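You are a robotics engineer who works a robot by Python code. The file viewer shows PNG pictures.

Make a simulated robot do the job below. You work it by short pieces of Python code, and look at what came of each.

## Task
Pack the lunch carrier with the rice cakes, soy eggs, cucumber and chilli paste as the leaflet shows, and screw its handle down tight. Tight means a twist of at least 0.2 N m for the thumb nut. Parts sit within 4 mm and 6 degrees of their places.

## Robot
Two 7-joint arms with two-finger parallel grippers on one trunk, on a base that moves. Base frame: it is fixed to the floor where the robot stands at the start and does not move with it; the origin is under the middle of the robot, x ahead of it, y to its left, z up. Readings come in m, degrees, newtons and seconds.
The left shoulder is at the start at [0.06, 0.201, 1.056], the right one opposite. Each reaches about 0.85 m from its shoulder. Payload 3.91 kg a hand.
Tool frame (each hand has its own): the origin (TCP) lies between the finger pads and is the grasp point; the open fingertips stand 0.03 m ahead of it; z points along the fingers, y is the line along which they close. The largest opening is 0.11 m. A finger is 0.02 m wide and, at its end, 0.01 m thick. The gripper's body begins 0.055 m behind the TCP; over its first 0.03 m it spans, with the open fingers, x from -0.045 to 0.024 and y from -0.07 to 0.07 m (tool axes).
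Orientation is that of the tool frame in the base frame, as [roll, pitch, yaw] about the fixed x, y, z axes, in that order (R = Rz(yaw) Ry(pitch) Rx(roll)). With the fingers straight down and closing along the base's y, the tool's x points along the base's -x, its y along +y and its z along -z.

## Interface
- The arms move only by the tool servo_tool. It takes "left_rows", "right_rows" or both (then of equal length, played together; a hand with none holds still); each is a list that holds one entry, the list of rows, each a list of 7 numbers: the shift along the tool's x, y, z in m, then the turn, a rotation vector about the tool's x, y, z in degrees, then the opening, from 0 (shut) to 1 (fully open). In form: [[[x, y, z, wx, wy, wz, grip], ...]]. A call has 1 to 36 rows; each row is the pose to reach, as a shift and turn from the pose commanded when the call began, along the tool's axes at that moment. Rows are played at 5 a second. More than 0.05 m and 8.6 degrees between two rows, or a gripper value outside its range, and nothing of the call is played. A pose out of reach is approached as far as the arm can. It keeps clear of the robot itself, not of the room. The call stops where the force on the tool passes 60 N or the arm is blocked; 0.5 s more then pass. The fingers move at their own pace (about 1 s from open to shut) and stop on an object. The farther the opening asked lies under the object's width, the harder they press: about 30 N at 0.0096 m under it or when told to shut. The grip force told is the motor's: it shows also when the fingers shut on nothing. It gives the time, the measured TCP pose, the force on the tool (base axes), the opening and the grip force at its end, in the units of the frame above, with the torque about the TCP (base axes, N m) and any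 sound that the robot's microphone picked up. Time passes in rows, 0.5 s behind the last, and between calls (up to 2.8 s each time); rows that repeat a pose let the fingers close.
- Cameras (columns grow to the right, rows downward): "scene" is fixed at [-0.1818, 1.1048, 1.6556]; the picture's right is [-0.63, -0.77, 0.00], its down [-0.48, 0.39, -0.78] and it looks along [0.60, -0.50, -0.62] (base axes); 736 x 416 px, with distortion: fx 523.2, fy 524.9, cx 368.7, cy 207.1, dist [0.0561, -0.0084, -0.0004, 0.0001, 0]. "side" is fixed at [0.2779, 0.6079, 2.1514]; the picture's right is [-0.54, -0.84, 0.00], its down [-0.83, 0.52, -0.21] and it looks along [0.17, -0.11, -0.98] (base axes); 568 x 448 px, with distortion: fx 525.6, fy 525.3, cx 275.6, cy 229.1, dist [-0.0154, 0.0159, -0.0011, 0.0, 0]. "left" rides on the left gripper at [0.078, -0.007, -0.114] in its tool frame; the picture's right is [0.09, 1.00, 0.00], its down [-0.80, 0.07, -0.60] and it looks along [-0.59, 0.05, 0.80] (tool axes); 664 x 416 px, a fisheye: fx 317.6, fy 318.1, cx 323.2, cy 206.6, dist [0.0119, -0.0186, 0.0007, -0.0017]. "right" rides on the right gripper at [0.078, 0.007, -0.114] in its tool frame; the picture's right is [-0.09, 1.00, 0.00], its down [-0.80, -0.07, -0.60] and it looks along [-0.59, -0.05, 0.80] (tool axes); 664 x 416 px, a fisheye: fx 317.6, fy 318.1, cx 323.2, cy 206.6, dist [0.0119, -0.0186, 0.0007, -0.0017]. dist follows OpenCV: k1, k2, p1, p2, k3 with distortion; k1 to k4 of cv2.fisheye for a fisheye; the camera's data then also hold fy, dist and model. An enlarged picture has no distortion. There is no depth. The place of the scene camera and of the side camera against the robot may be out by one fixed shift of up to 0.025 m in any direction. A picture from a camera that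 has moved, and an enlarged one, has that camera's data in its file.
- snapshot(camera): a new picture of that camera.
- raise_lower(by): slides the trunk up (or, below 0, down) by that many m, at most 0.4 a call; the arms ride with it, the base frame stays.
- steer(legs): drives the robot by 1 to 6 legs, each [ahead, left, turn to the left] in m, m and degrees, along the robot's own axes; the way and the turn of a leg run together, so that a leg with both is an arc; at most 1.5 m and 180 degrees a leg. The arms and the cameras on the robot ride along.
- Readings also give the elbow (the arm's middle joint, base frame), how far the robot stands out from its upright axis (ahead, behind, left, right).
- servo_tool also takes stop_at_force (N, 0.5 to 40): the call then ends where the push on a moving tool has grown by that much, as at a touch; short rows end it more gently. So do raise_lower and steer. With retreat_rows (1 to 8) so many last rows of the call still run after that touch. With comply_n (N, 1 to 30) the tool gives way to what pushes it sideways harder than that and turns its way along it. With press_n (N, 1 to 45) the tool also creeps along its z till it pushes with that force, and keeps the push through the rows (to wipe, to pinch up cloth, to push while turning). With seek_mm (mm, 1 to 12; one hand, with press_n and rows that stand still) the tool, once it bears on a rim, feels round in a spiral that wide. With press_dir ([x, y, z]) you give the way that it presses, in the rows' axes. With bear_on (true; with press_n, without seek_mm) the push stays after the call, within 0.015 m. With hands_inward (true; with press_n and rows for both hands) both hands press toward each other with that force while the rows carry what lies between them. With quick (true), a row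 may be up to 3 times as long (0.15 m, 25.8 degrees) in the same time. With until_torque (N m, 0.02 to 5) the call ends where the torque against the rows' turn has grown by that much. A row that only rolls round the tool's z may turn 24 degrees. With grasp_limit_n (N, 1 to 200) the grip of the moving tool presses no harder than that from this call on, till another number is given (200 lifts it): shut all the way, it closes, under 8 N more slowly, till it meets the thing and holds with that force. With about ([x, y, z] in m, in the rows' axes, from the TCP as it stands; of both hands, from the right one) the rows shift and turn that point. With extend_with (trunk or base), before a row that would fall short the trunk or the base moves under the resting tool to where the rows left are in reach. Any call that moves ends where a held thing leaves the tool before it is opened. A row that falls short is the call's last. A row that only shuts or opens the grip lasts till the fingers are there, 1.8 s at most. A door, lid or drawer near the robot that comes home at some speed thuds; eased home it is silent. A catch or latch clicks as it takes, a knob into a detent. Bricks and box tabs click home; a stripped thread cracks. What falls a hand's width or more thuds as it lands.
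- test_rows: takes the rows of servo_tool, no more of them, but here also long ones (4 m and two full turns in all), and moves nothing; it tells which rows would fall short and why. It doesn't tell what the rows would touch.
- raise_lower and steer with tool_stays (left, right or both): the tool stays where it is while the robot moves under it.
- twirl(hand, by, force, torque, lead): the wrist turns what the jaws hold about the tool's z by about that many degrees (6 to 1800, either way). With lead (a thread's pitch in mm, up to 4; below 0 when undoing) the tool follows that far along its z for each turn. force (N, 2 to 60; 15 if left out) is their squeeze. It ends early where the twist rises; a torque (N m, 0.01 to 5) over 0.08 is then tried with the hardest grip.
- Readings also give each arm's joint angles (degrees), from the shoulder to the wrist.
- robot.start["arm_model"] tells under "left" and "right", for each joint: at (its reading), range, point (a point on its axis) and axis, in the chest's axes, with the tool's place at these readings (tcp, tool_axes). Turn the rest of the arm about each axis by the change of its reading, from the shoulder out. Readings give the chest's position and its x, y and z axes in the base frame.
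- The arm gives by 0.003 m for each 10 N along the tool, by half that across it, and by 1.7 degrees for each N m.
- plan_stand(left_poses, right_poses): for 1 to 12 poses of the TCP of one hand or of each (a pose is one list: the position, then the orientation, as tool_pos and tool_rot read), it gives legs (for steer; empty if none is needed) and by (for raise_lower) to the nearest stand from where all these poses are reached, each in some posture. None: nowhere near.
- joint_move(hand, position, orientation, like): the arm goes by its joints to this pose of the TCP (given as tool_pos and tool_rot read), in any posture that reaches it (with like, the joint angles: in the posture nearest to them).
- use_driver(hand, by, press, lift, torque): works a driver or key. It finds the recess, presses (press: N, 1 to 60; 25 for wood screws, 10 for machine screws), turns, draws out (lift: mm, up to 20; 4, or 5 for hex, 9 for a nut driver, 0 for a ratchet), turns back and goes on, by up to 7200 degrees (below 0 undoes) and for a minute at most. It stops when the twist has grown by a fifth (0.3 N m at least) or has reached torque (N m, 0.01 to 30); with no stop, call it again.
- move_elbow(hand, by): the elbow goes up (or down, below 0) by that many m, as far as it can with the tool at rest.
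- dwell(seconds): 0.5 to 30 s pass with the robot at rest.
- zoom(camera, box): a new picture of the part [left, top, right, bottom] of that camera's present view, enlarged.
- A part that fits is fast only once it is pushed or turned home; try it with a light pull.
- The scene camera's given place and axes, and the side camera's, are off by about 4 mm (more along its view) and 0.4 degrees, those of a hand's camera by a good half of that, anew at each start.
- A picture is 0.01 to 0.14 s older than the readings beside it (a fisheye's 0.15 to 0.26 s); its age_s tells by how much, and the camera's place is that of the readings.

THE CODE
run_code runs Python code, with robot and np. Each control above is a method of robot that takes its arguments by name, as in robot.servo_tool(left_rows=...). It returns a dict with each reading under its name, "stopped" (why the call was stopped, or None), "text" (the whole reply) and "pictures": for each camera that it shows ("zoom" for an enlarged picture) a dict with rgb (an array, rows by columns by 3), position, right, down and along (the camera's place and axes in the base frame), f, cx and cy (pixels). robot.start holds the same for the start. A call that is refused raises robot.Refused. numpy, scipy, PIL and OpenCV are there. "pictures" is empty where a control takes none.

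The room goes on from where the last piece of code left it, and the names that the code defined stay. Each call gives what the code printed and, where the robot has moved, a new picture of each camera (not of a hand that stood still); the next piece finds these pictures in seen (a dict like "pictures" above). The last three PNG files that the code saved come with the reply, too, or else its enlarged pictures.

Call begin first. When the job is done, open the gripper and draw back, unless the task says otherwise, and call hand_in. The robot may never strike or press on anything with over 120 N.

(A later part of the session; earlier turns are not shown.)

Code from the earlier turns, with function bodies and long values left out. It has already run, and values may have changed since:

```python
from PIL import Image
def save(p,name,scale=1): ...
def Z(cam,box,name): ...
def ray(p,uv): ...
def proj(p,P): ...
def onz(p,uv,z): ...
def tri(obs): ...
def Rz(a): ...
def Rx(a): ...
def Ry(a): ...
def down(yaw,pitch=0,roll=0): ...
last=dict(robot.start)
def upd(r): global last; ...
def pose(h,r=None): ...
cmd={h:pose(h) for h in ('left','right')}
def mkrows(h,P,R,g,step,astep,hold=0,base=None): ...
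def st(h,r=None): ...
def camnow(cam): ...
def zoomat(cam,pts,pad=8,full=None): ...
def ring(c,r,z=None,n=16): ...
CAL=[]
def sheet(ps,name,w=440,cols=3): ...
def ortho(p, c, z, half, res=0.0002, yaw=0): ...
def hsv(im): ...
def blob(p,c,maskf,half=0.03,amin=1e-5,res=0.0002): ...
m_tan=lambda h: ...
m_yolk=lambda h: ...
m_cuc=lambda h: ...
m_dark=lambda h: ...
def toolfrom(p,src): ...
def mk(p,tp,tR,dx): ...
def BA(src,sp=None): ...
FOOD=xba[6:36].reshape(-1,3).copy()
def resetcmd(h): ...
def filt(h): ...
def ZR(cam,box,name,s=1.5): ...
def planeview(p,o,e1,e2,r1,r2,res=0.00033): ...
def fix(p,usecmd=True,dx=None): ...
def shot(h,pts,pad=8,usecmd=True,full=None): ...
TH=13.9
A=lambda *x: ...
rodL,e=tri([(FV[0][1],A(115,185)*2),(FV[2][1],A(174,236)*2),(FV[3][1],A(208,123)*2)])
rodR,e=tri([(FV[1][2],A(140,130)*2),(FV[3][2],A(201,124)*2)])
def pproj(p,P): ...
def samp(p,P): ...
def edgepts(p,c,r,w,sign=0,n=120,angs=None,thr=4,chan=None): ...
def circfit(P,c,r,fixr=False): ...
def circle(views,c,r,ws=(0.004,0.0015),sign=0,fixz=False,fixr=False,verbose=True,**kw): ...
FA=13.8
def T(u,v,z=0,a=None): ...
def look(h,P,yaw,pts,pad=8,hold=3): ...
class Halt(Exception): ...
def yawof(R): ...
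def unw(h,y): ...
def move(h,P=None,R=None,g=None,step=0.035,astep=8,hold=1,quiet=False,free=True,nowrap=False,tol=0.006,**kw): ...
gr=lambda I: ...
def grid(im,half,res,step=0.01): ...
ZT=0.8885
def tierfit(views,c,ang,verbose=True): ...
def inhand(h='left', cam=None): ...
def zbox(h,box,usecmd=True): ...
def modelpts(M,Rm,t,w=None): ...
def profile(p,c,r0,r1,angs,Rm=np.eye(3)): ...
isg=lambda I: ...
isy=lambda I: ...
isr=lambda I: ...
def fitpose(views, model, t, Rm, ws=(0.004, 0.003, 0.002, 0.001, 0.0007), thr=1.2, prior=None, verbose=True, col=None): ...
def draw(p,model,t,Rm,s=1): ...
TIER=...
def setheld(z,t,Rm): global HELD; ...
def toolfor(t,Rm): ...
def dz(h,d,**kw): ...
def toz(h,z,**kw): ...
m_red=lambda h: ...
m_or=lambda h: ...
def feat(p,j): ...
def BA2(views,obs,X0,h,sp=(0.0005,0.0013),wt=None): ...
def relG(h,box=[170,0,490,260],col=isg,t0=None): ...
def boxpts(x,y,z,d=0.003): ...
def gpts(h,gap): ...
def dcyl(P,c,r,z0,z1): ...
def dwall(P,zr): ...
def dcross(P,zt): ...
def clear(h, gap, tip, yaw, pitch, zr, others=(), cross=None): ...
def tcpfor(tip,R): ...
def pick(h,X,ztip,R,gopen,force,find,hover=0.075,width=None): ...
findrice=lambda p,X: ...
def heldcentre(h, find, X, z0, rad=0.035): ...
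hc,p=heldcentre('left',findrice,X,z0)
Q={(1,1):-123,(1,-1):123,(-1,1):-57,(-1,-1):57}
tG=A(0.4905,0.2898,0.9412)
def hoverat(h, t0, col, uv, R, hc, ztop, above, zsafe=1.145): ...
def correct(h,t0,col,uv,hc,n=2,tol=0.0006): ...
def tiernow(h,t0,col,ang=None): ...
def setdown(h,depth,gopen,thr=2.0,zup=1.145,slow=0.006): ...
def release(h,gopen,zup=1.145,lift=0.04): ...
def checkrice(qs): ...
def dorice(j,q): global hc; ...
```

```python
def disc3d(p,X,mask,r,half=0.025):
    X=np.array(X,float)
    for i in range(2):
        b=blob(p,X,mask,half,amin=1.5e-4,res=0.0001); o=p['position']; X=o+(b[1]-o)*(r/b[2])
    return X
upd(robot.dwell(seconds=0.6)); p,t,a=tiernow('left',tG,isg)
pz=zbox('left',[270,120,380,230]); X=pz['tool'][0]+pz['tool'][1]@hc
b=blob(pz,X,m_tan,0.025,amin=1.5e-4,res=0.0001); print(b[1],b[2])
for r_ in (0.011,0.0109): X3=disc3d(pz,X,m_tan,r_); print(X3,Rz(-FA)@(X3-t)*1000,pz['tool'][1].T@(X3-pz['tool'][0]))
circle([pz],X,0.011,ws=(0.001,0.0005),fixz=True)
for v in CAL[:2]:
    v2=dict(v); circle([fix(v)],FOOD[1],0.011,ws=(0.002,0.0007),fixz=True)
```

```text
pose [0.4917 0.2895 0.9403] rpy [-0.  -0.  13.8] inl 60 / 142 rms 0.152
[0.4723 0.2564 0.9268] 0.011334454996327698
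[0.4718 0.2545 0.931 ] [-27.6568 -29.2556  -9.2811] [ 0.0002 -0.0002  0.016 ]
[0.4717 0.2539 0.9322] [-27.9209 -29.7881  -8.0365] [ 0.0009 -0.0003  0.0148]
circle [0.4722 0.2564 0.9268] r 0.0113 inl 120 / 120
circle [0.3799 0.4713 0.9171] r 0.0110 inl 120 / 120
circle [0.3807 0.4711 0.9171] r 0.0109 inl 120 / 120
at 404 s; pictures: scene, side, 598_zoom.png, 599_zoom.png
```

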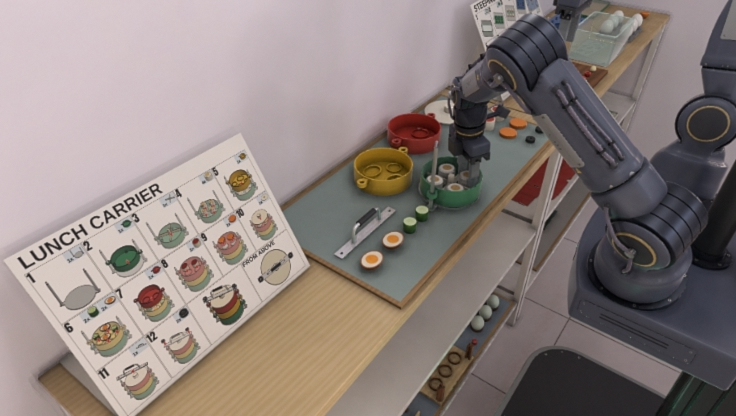

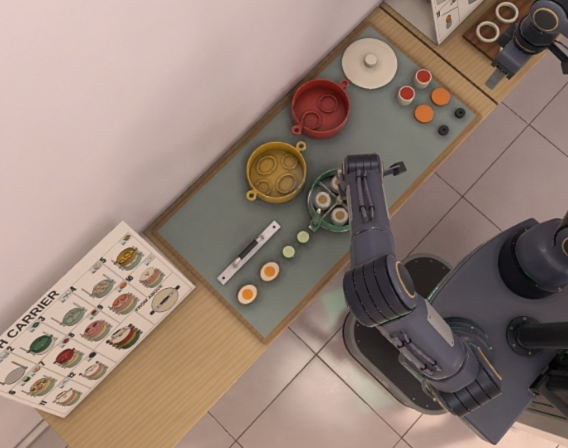

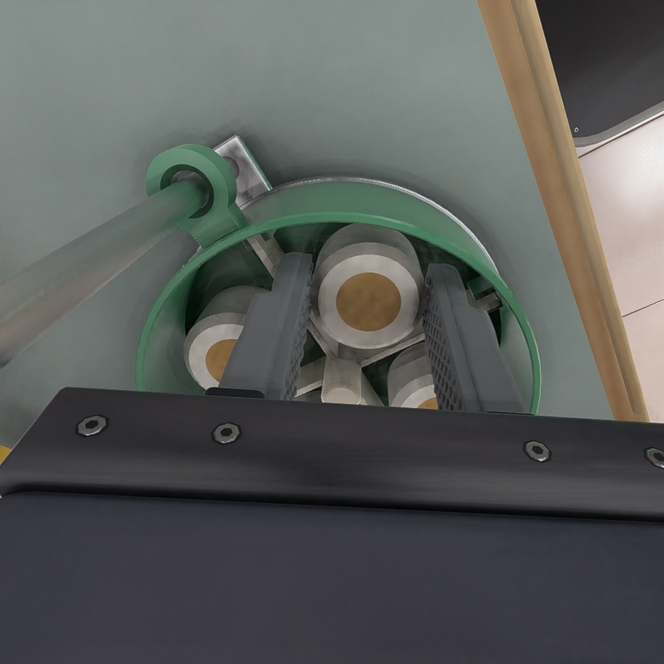

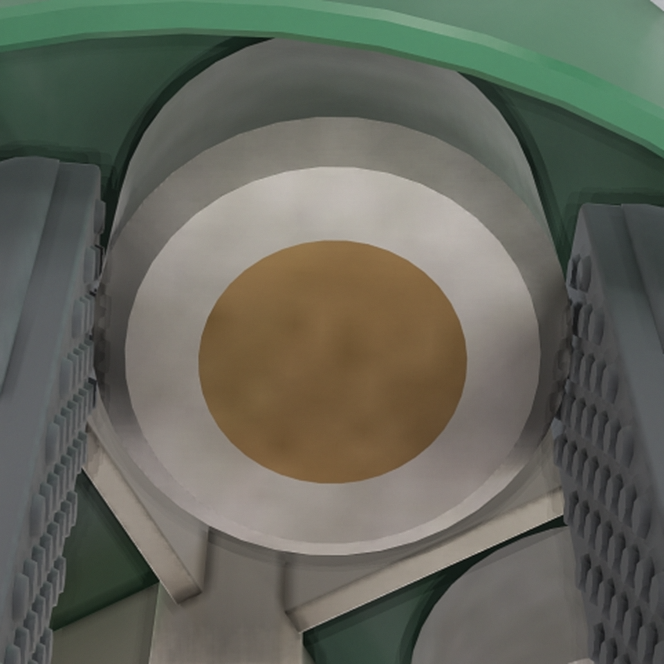

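```python
move('left',cmd['left'][0]+T(0.0003,0.0014,0.0004),hold=2,free=False)
release('left',0.046)
for yaw in (TH+57,TH-30):
    move('left',tG+T(-0.01,0,0.2),yaw,g=0.8,hold=3,quiet=True)
    p=checkrice(list(Q))
Image.fromarray(grid(ortho(p,tG,0.9285,0.08,0.0002,FA)[0],0.08,0.0002,0.028)).save('a.png')
```

```text
left t 404.7 p [0.4698 0.2573 0.9475] yaw 70.6 z [-0.0298 -0.1003 -0.9945] F [-0.5, 0.6, -0.6] T [0.0, -0.01, 0.03] gap 0.0395 gf 6.2 stop None
left t 406.1 p [0.4698 0.2573 0.9473] yaw 70.6 z [-0.0309 -0.0981 -0.9947] F [1.0, 0.3, 0.1] T [-0.02, 0.01, 0.03] gap 0.0465 gf 0.3 stop None
pose [0.4901 0.2891 0.9405] rpy [-0.   0.  13.8] inl 265 / 386 rms 0.109
(1, 1) (array([ 28. ,  30. , -12.8]), 10.91)
(1, -1) (array([ 28.5, -29.6, -12.8]), 10.91)
(-1, 1) (array([-28.4,  30.3, -12.8]), 10.92)
(-1, -1) (array([-27.2, -28.2, -12.8]), 10.91)
pose [0.4904 0.2904 0.9417] rpy [ 0.  -0.  13.8] inl 217 / 382 rms 0.118
(1, 1) (array([ 28.1,  29.7, -12.8]), 10.92)
(1, -1) (array([ 28.6, -29.9, -12.8]), 10.9)
(-1, 1) (array([-28.3,  29.9, -12.8]), 10.92)
(-1, -1) (array([-27.1, -28.5, -12.8]), 10.9)
at 416 s; pictures: scene, left, side, a.png
```

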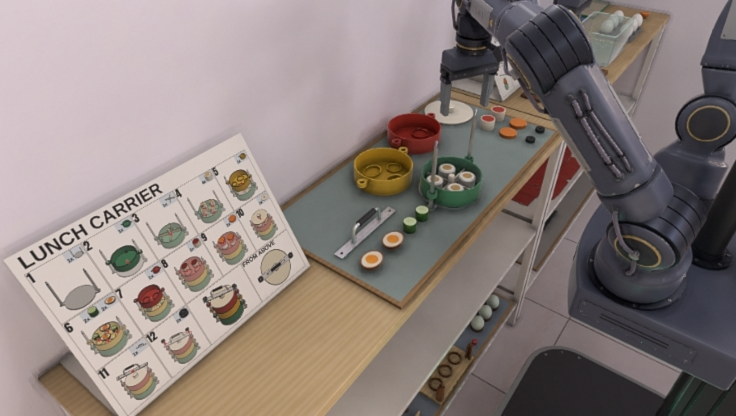

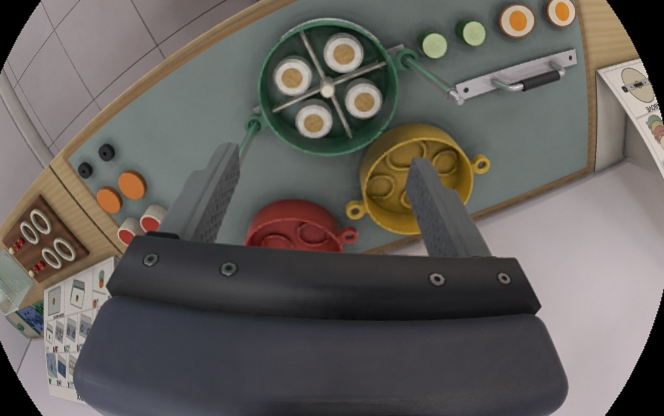

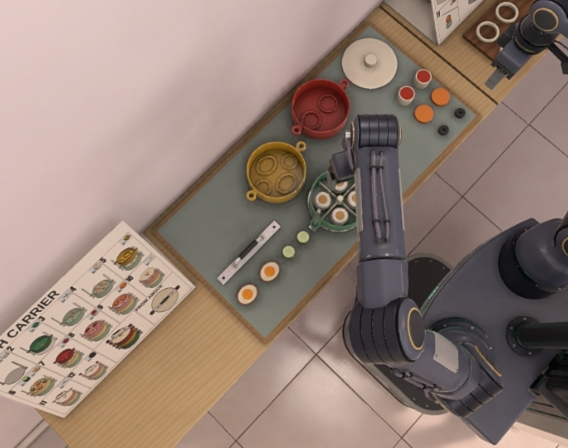

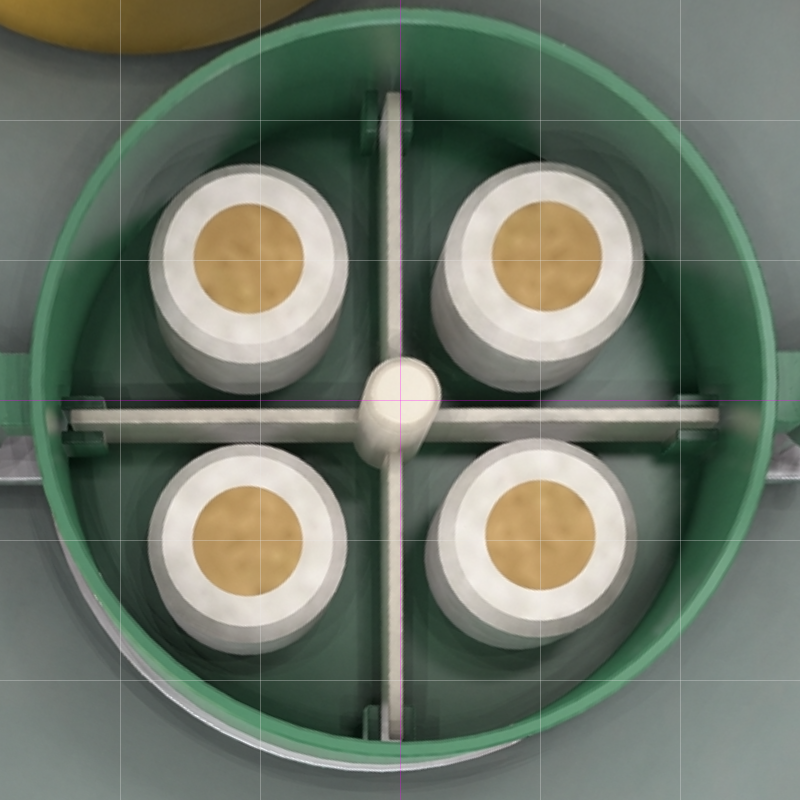

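```python
YCn=A(0.633,0.387,0.9338); YV=[]
for yaw,P in [(TH,YCn+T(-0.01,0,0.20)),(TH+90,YCn+T(-0.03,0.0,0.20))]:
    YV.append(look('left',P,yaw,np.r_[ring(YCn,0.1),ring(YCn,0.075,ZT)],pad=2))
TIER2=TIER[:2]+[TIER[3],TIER[5]]
for p in YV:
    t,Rm=fitpose([p],TIER[:2],YCn,Rz(TH),col=isy,ws=(0.004,0.004,0.003,0.002,0.001),prior=(A(0.02,0.02,0.001),A(0.02,0.02,0.02)))
    tierfit([p],t,TH,verbose=False); t,Rm=fitpose([p],TIER,t,Rz(TH),col=isy)
sheet([grid(ortho(p,t,0.899,(0.075,0.105),0.0002,TH)[0],(0.075,0.105),0.0002) for p in YV],'a.png',w=1050,cols=1)
```

```text
pose [0.6307 0.3813 0.9347] rpy [ 0.    0.01 13.9 ] inl 324 / 386 rms 0.101
tier [0.6306 0.3813 0.9347] ears mid [0.6306 0.3813 0.9313] len 0.1740 ang 14.02
pose [0.6307 0.3812 0.9346] rpy [ 0.02 -0.06 14.04] inl 462 / 533 rms 0.100
pose [0.6321 0.3808 0.9336] rpy [-0.  -0.  13.9] inl 338 / 388 rms 0.097
tier [0.6321 0.3808 0.9336] ears mid [0.632  0.381  0.9302] len 0.1733 ang 13.95
pose [0.6321 0.3808 0.9338] rpy [-0.23  0.03 13.97] inl 464 / 523 rms 0.101
at 422 s; pictures: scene, left, side, a.png
```

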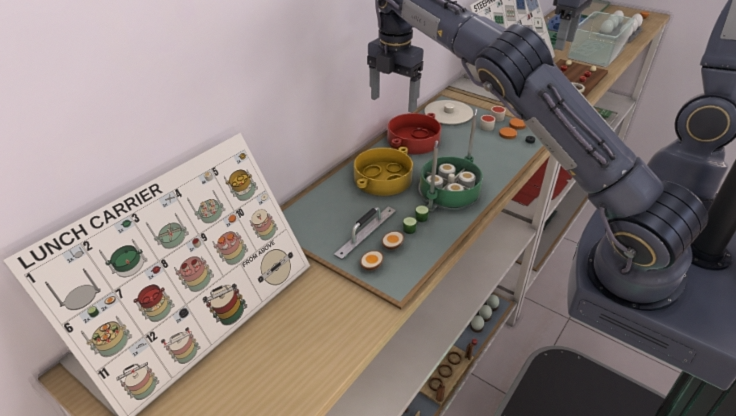

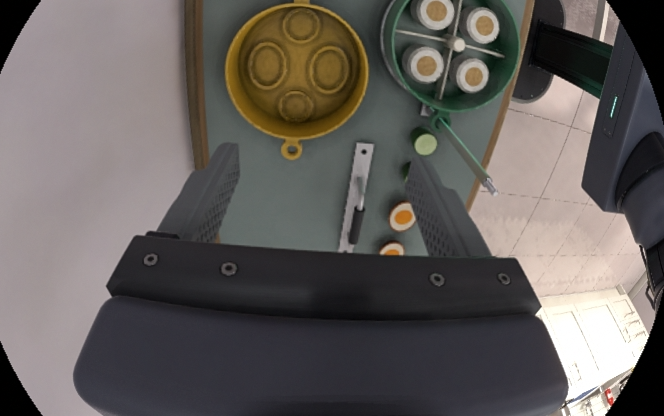

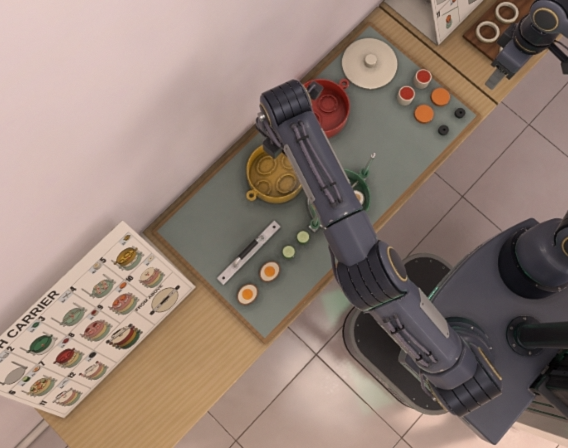

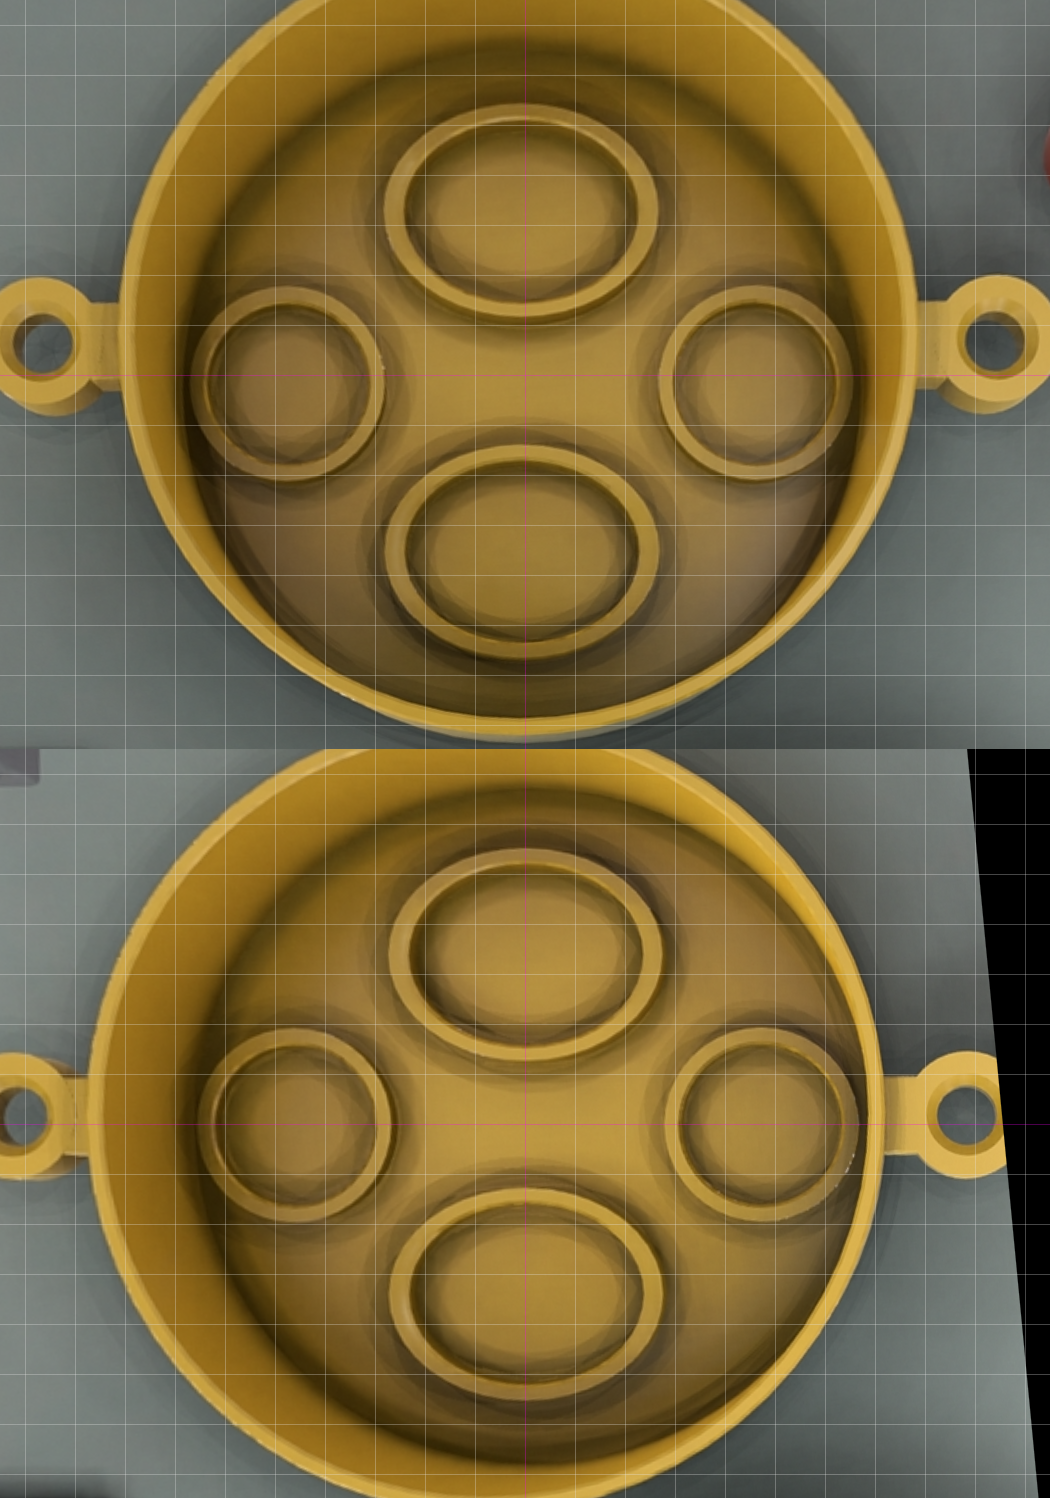

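```python
def grabtier(c,ang,col,h='left'):
    Pg=c+T(-0.0702,0,0,ang)
    move(h,[Pg[0],Pg[1],max(1.12,cmd[h][0][2])],ang+90,g=0.22,quiet=True)
    p=look(h,[Pg[0],Pg[1],1.05],ang+90,np.r_[ring(c,0.1),ring(c,0.075,ZT)],pad=2)
    t,Rm=fitpose([p],TIER,c,Rz(ang),col=col,prior=(A(0.02,0.02,0.001),A(0.05,0.05,3))); d=t-c; print('shift',d*1000)
    if np.linalg.norm(d[:2])>0.003: save(p,'a.png'); raise Halt('moved')
    c=c+A(d[0],d[1],0)*0.6; Pg=c+T(-0.0702,0,0,ang)
    move(h,[Pg[0],Pg[1],0.975],ang+90,step=0.012,hold=3,quiet=True)
    r=move(h,[Pg[0],Pg[1],0.939],ang+90,step=0.004,hold=3,stop_at_force=5); assert not r['stopped']
    move(h,g=0.08,hold=2,grasp_limit_n=200,quiet=True); move(h,g=0.0,hold=4,free=False); z0=pose(h)[0][2]
    dz(h,0.03,step=0.006,hold=3); r=upd(robot.dwell(seconds=1)); print(r[h+'_mean force'])
    z1=zbox(h,[60,0,340,260]); t,Rm=fitpose([z1],TIER,c+[0,0,z1['tool'][0][2]-z0],Rz(ang),col=col); setheld(z1,t,Rm); print(HELD[0])
    Image.fromarray(draw(z1,TIER,t,Rm)).save('a.png')
grabtier(A(0.6314,0.381,0.934),14.0,isy)
```

```text
pose [0.6322 0.3799 0.9337] rpy [-0.05  0.02 13.89] inl 396 / 459 rms 0.106
shift [ 0.7933 -1.058  -0.269 ]
left t 431.4 p [0.562  0.3648 0.9372] yaw 104.4 z [-0.0004  0.0017 -1.    ] F [-1.0, -1.1, -0.4] T [0.0, 0.0, -0.01] gap 0.0245 gf 0.0 stop None
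left t 434.2 p [0.5635 0.364  0.9368] yaw 104.1 z [-0.0021  0.0013 -1.    ] F [-0.1, -0.5, 0.1] T [0.0, -0.05, 0.0] gap 0.0045 gf 30.1 stop None
left t 435.9 p [0.5645 0.3644 0.9682] yaw 104.1 z [-0.0004  0.0017 -1.    ] F [0.4, -1.1, -1.9] T [-0.03, 0.13, 0.04] gap 0.0045 gf 29.1 stop None
[-0.06, -0.16, -1.85]
pose [0.6321 0.3805 0.9649] rpy [-0.06  0.26 14.  ] inl 227 / 282 rms 0.089
[ 0.0003 -0.0704  0.0034]
at 437 s; pictures: scene, left, side, a.png
```

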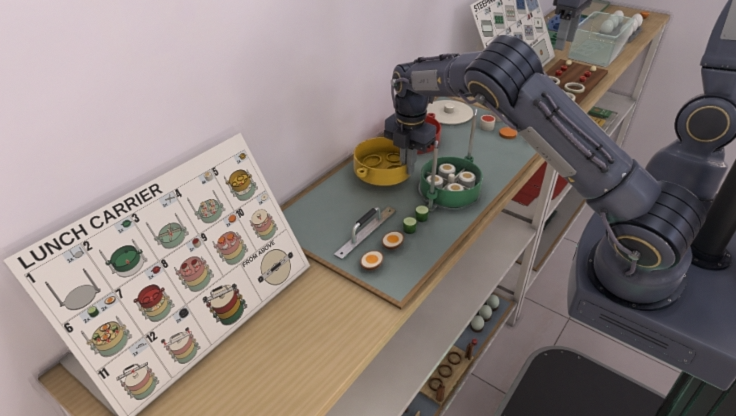

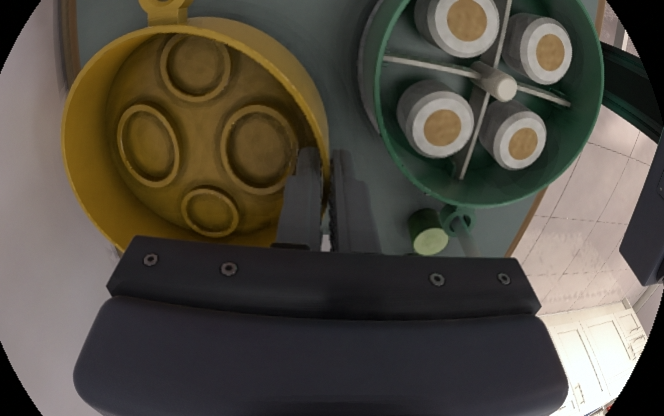

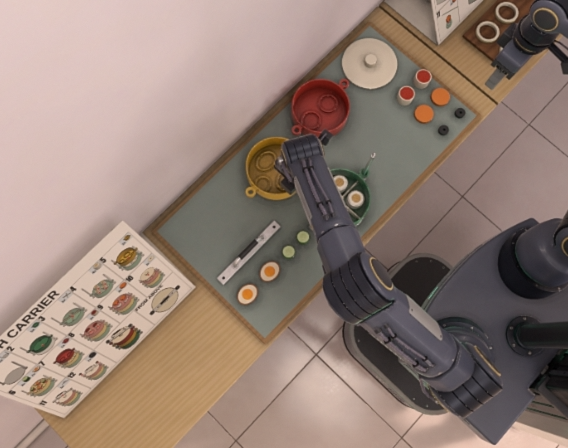

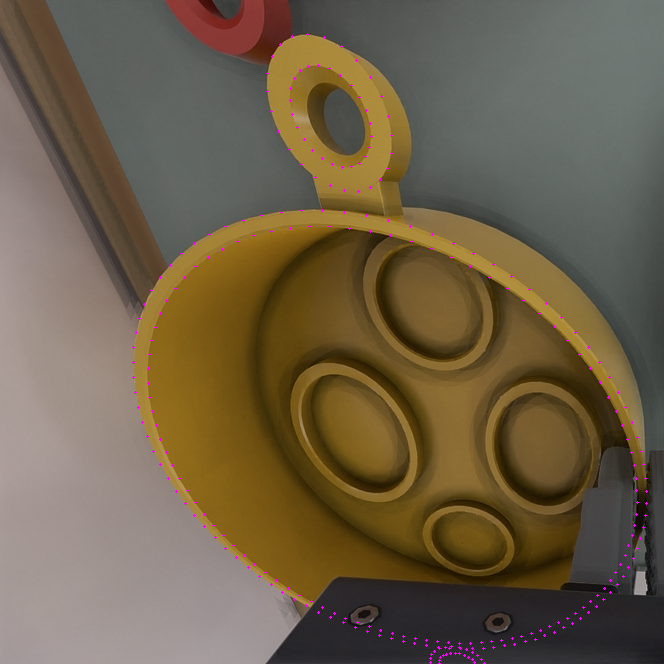

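```python
FC=A(0.4907,0.2902,0.894)
def overrods(col,lowcol,tlow,h='left'):
    toz(h,1.15,step=0.02,quiet=True)
    P,R=toolfor(A(FC[0],FC[1],1.145),Rz(FA)); move(h,P,R,step=0.02,hold=3,quiet=True)
    P,R=toolfor(A(FC[0],FC[1],1.095),Rz(FA)); r=move(h,P,R,step=0.005,hold=3,stop_at_force=4); assert not r['stopped']
    return earcheck(col,lowcol,tlow)
def earcheck(col,lowcol,tlow,h='left'):
    upd(robot.dwell(seconds=0.6))
    z1=zbox(h,[60,0,340,260]); tp,tR=z1['tool']
    t,Rm=fitpose([z1],TIER,tp+tR@HELD[0],tR@HELD[1],col=col); setheld(z1,t,Rm)
    tl,_=fitpose([z1],TIER[:2],tlow,Rz(FA),col=lowcol,prior=(A(0.01,0.01,0.0002),A(0.02,0.02,0.02))); print('lower minus held (u,v)',(Rz(-FA)@(tl-t))[:2]*1000)
    earR=t+Rm@A(0,-0.087,0)
    sc=zoomat('scene',[rodL,rodR],pad=25)
    sheet([grid(ortho(z1,earR,1.0575,0.02,0.00006,TH)[0],0.02,0.00006,0.002),sc],'a.png',w=666,cols=2); return z1
z1=overrods(isy,isg,tG)
```

```text
left t 444.7 p [0.4206 0.2725 1.0968] yaw 103.7 z [ 0.0081  0.0038 -1.    ] F [0.6, -0.5, -2.0] T [-0.02, 0.1, -0.01] gap 0.0045 gf 29.7 stop None
pose [0.49   0.2898 1.0948] rpy [-0.01 -0.12 13.61] inl 237 / 287 rms 0.095
pose [0.4905 0.2907 0.9412] rpy [ 0.   0.  13.8] inl 62 / 89 rms 0.145
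lower minus held (u,v) [0.7226 0.6802]
at 445 s; pictures: scene, left, side, a.png
```

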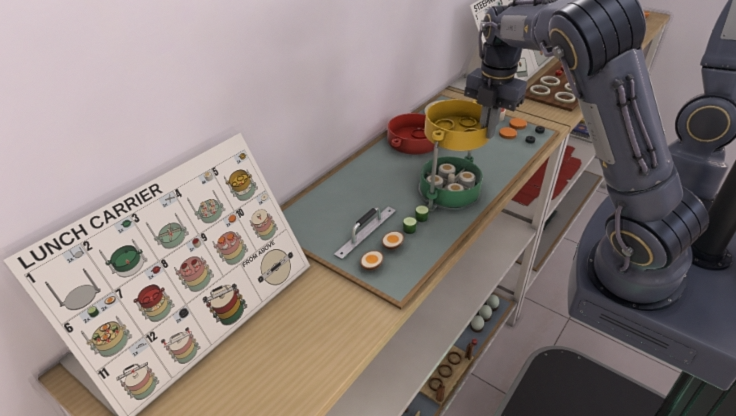

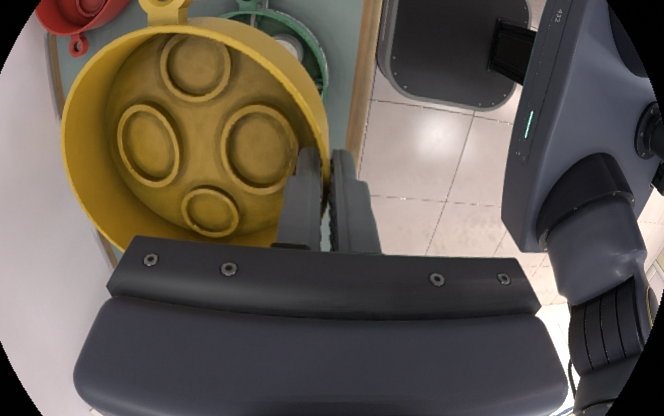

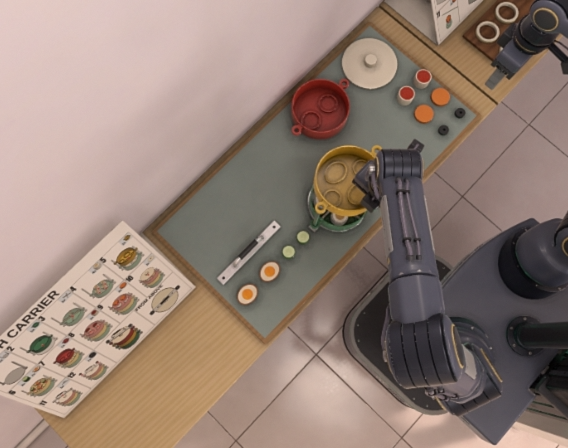

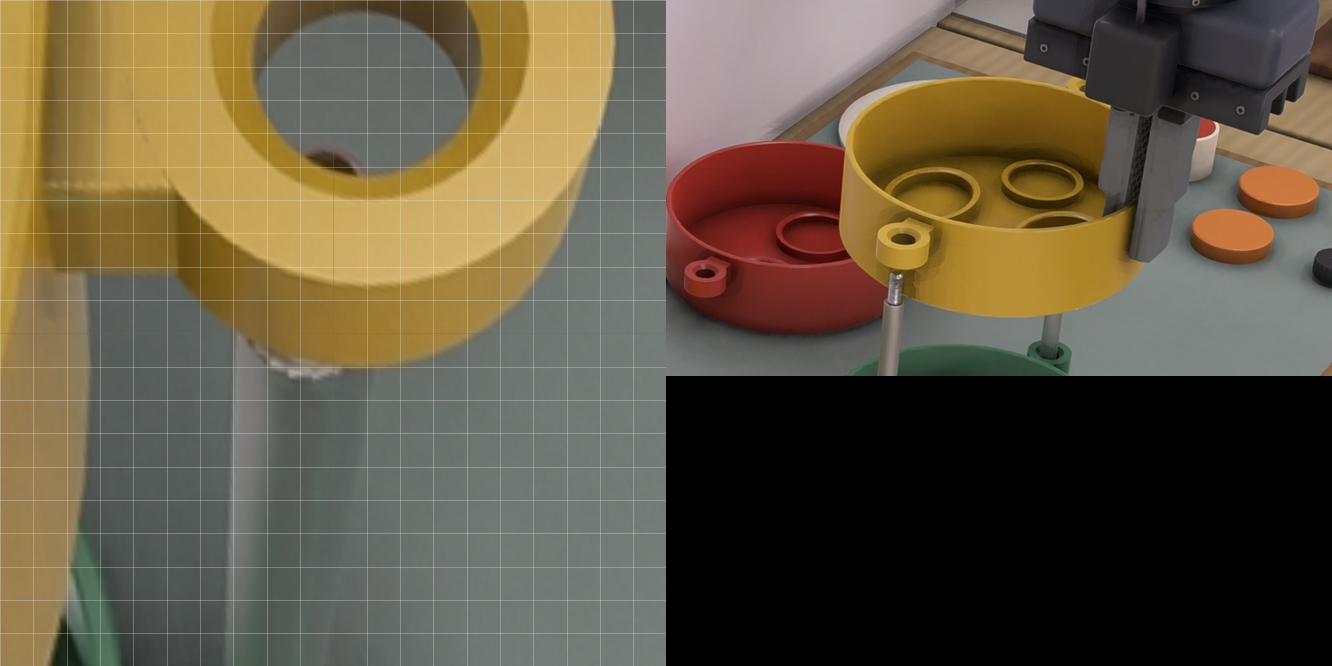

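```python
def slide(zrim,col,h='left'):
    r=dz(h,-0.022,step=0.002,stop_at_force=4,free=False)
    if not r['stopped']: r=dz(h,-0.022,step=0.002,stop_at_force=4,free=False)
    if r['stopped']: raise Halt('caught')
    zt=zrim+HELD[0][2]
    if cmd[h][0][2]>zt+0.009: r=toz(h,zt+0.008,step=0.003,stop_at_force=5,free=False)
    if not r['stopped']: r=toz(h,zt-0.008,step=0.0008,stop_at_force=3,free=False)
    r=upd(robot.dwell(seconds=1)); print(r[h+'_mean force'],r[h+'_torque'])
    z1=zbox(h,[60,0,340,260]); sc=zoomat('scene',np.r_[ring(FC,0.1),[rodL,rodR]],pad=10)
    tp,tR=z1['tool']; t,Rm=fitpose([z1],TIER,tp+tR@HELD[0],tR@HELD[1],col=col)
    sheet([z1,sc],'a.png',w=664,cols=2)
move('left',cmd['left'][0]+T(0.0011,0.0013),hold=2,free=False)
slide(0.986,isy)
```

```text
left t 446.0 p [0.4211 0.2759 1.0977] yaw 103.7 z [ 0.0081  0.0038 -1.    ] F [0.6, -0.5, -2.3] T [-0.05, 0.15, 0.01] gap 0.0045 gf 29.9 stop None
left t 448.6 p [0.4223 0.2744 1.0743] yaw 103.7 z [ 0.006  0.005 -1.   ] F [0.1, 0.5, -1.7] T [-0.07, 0.09, 0.0] gap 0.0045 gf 29.8 stop None
left t 451.2 p [0.423  0.2749 1.0535] yaw 103.6 z [ 0.0077  0.0054 -1.    ] F [-0.4, -1.5, -1.4] T [-0.02, 0.11, -0.02] gap 0.0045 gf 30.0 stop None
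left t 454.7 p [0.4235 0.2752 1.0132] yaw 103.8 z [ 0.0051  0.0012 -1.    ] F [-2.6, -1.7, -2.1] T [-0.1, 0.13, 0.03] gap 0.0045 gf 29.8 stop stopped in row 15 (left hand): the force on the tool changed by as much as was asked; the commanded pose now lies on the row's line, as far along as the tool got
[-1.12, -1.75, -2.75] [-0.15, 0.2, 0.08]
pose [0.4914 0.2922 1.0103] rpy [-0.25 -0.05 11.65] inl 199 / 278 rms 0.105
at 456 s; pictures: scene, left, side, a.png
```

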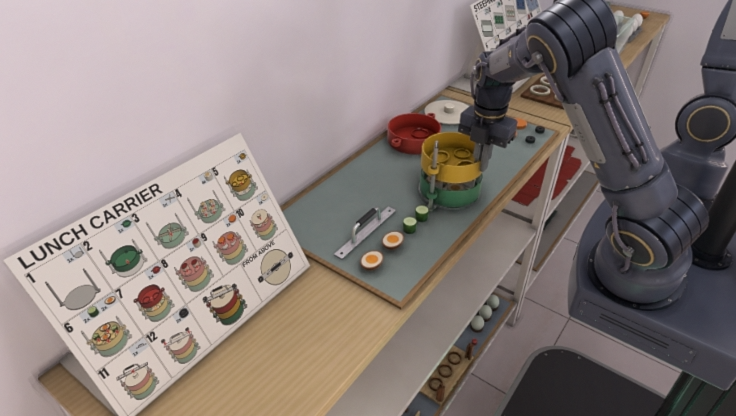

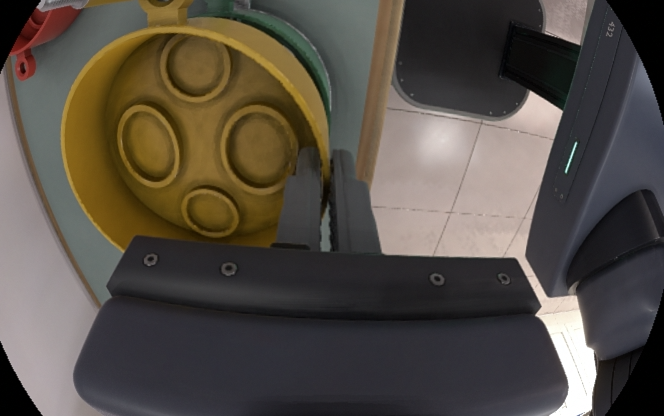

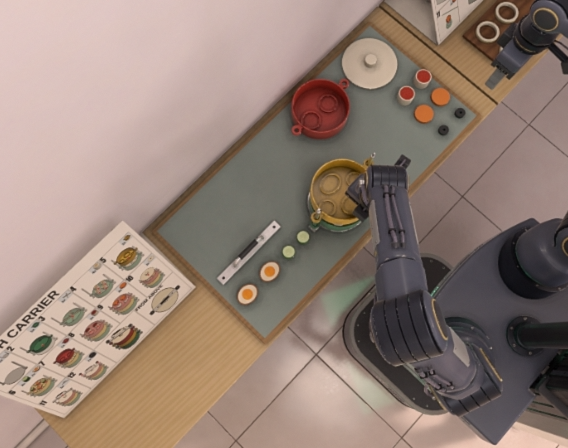

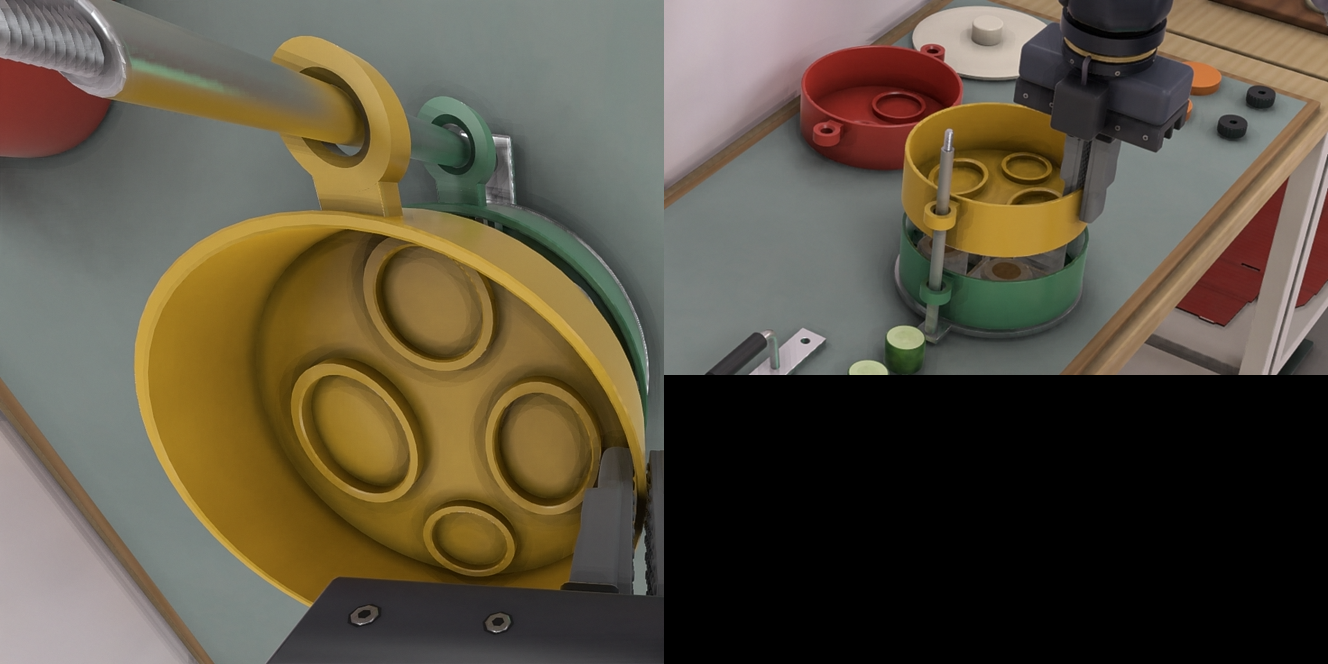

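```python
move('left',cmd['left'][0]+A(-0.0008,-0.0018,0),hold=3,free=False); r=upd(robot.dwell(seconds=1)); print(r['left_mean force'],r['left_torque'])
zt=0.986+HELD[0][2]
r=toz('left',zt+0.007,step=0.002,stop_at_force=5,free=False); r=upd(robot.dwell(seconds=1)); print(r['left_mean force'],r['left_torque'])
r=toz('left',zt-0.008,step=0.0008,stop_at_force=3,free=False)
r=upd(robot.dwell(seconds=1)); print(r['left_mean force'],r['left_torque'])
z1=zbox('left',[60,0,340,260]); sc=zoomat('scene',np.r_[ring(FC,0.1),[rodL,rodR]],pad=10)
tp,tR=z1['tool']; t,Rm=fitpose([z1],TIER[:2],tp+tR@HELD[0],tR@HELD[1],col=isy,prior=(A(1,1,1),A(5,5,0.02)))
sheet([z1,sc],'a.png',w=664,cols=2)
```

```text
left t 456.6 p [0.4223 0.2752 1.0136] yaw 103.7 z [ 0.0085  0.0021 -1.    ] F [-0.7, 0.2, -1.2] T [-0.03, 0.13, 0.01] gap 0.0045 gf 29.8 stop None
[0.07, -0.22, -2.07] [-0.02, 0.16, -0.01]
left t 459.9 p [0.4213 0.2745 0.998 ] yaw 103.7 z [ 0.0085  0.0021 -1.    ] F [0.8, -0.1, -2.1] T [-0.04, 0.15, 0.0] gap 0.0045 gf 30.4 stop None
[0.01, -0.1, -1.7] [-0.02, 0.16, 0.0]
left t 463.9 p [0.4216 0.2739 0.9902] yaw 103.8 z [ 0.0081  0.0038 -1.    ] F [1.0, 0.8, -1.5] T [0.0, 0.1, 0.05] gap 0.0045 gf 30.1 stop stopped in row 12 (left hand): the force on the tool changed by as much as was asked; the commanded pose now lies on the row's line, as far along as the tool got
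[1.11, 0.28, -0.86] [0.02, 0.11, 0.08]
pose [0.4903 0.2907 0.9875] rpy [-0.03 -0.34 13.61] inl 177 / 220 rms 0.110
at 465 s; pictures: scene, left, side, a.png
```

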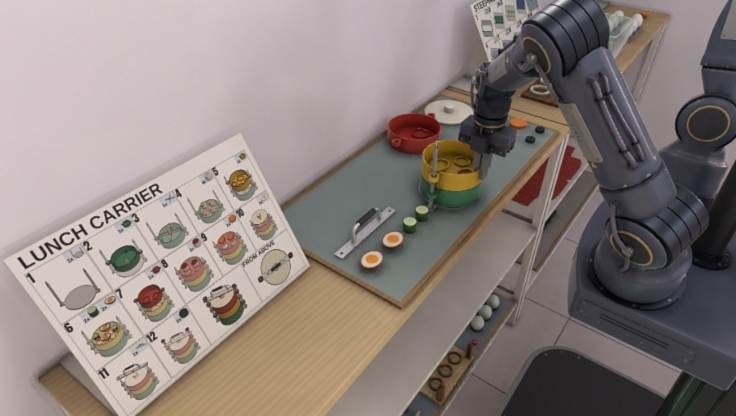

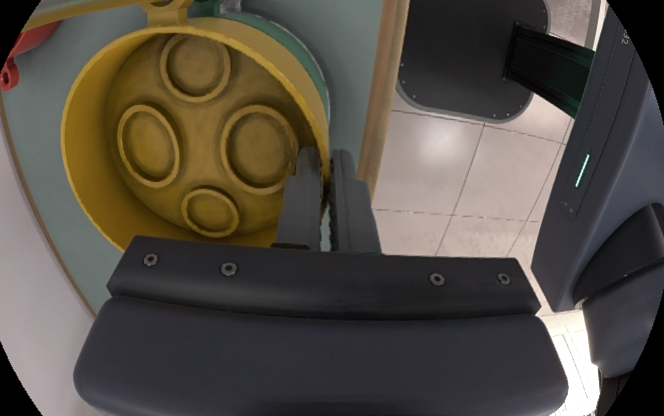

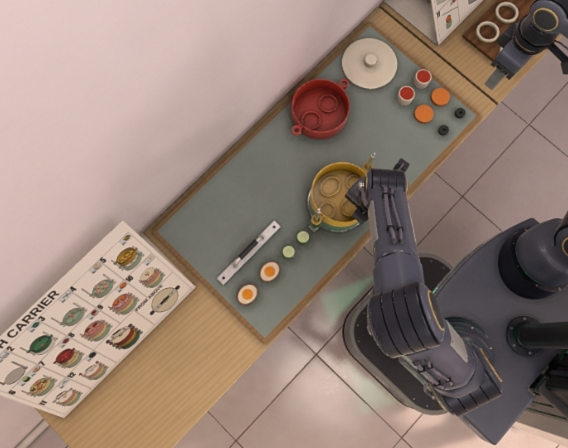

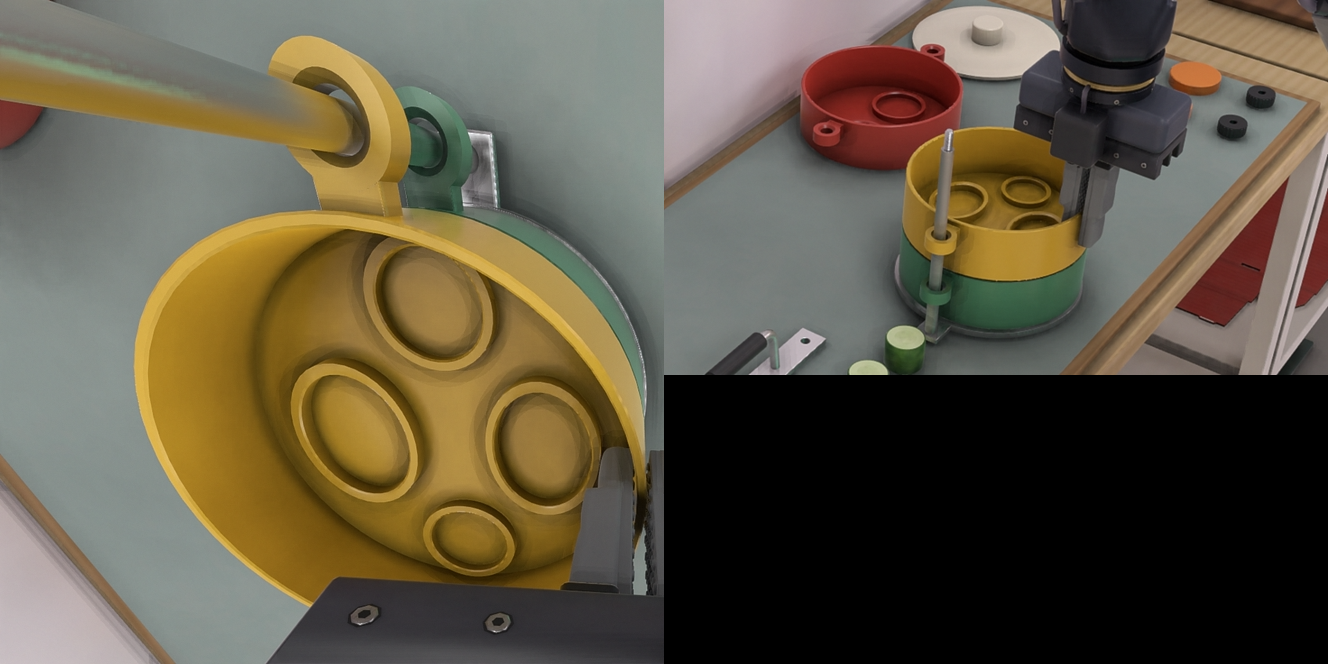

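```python
move('left',g=0.15,hold=3,free=False)
dz('left',0.04,step=0.008,stop_at_force=5); toz('left',1.15,step=0.02)
tY=A(0.4905,0.2903,0.987)
p=look('left',tY+T(-0.01,0,0.17),TH+20,np.r_[ring(tY,0.1),ring(tY,0.075,0.94)],pad=2); move('left',g=0.8,quiet=True)
p=shot('left',np.r_[ring(tY,0.1),ring(tY,0.075,0.94)],pad=2)
t,Rm=fitpose([p],TIER2,tY,Rz(FA),col=isy); print(t)
for s in (1,-1): circle([p],t+T(0,s*0.0467,-0.035,FA),0.0163,ws=(0.0015,0.0007),fixz=True,sign=1,thr=1)
save(p,'a.png')
move('left',[0.42,0.50,1.15],TH,quiet=True)
EV=[look('left',[0.42,0.56,1.03],TH,np.r_[ring(FOOD[6],0.035),ring(FOOD[7],0.035)],pad=2),look('left',[0.36,0.56,1.0],TH,np.r_[ring(FOOD[6],0.035),ring(FOOD[7],0.035),ring(FOOD[5],0.02)],pad=2)]
c=(FOOD[6]+FOOD[7])/2
sheet([grid(ortho(EV[0],c,0.9062,(0.03,0.075),0.000125,TH)[0],(0.03,0.075),0.000125,0.005),EV[1]],'b.png',w=1000,cols=1)
```

```text
left t 466.2 p [0.4215 0.2737 0.99  ] yaw 103.8 z [ 0.0081  0.0038 -1.    ] F [-1.1, 0.4, 0.2] T [0.03, -0.03, 0.02] gap 0.0163 gf 0.0 stop None
left t 468.3 p [0.4208 0.2744 1.0315] yaw 103.8 z [ 0.0064  0.0034 -1.    ] F [-0.2, 0.1, 0.4] T [0.01, 0.02, 0.01] gap 0.0163 gf 0.1 stop None
left t 470.2 p [0.422  0.2745 1.1478] yaw 103.8 z [ 0.0081  0.0038 -1.    ] F [0.0, -0.4, 0.0] T [0.04, -0.02, -0.02] gap 0.0163 gf 0.0 stop None
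pose [0.4894 0.2906 0.9872] rpy [ 0.12  0.24 26.04] inl 319 / 399 rms 0.108
[0.4894 0.2906 0.9872]
circle [0.4778 0.3353 0.9522] r 0.0162 inl 120 / 120
circle [0.4998 0.2452 0.9522] r 0.0164 inl 119 / 120
at 481 s; pictures: scene, left, side, a.png, b.png
```

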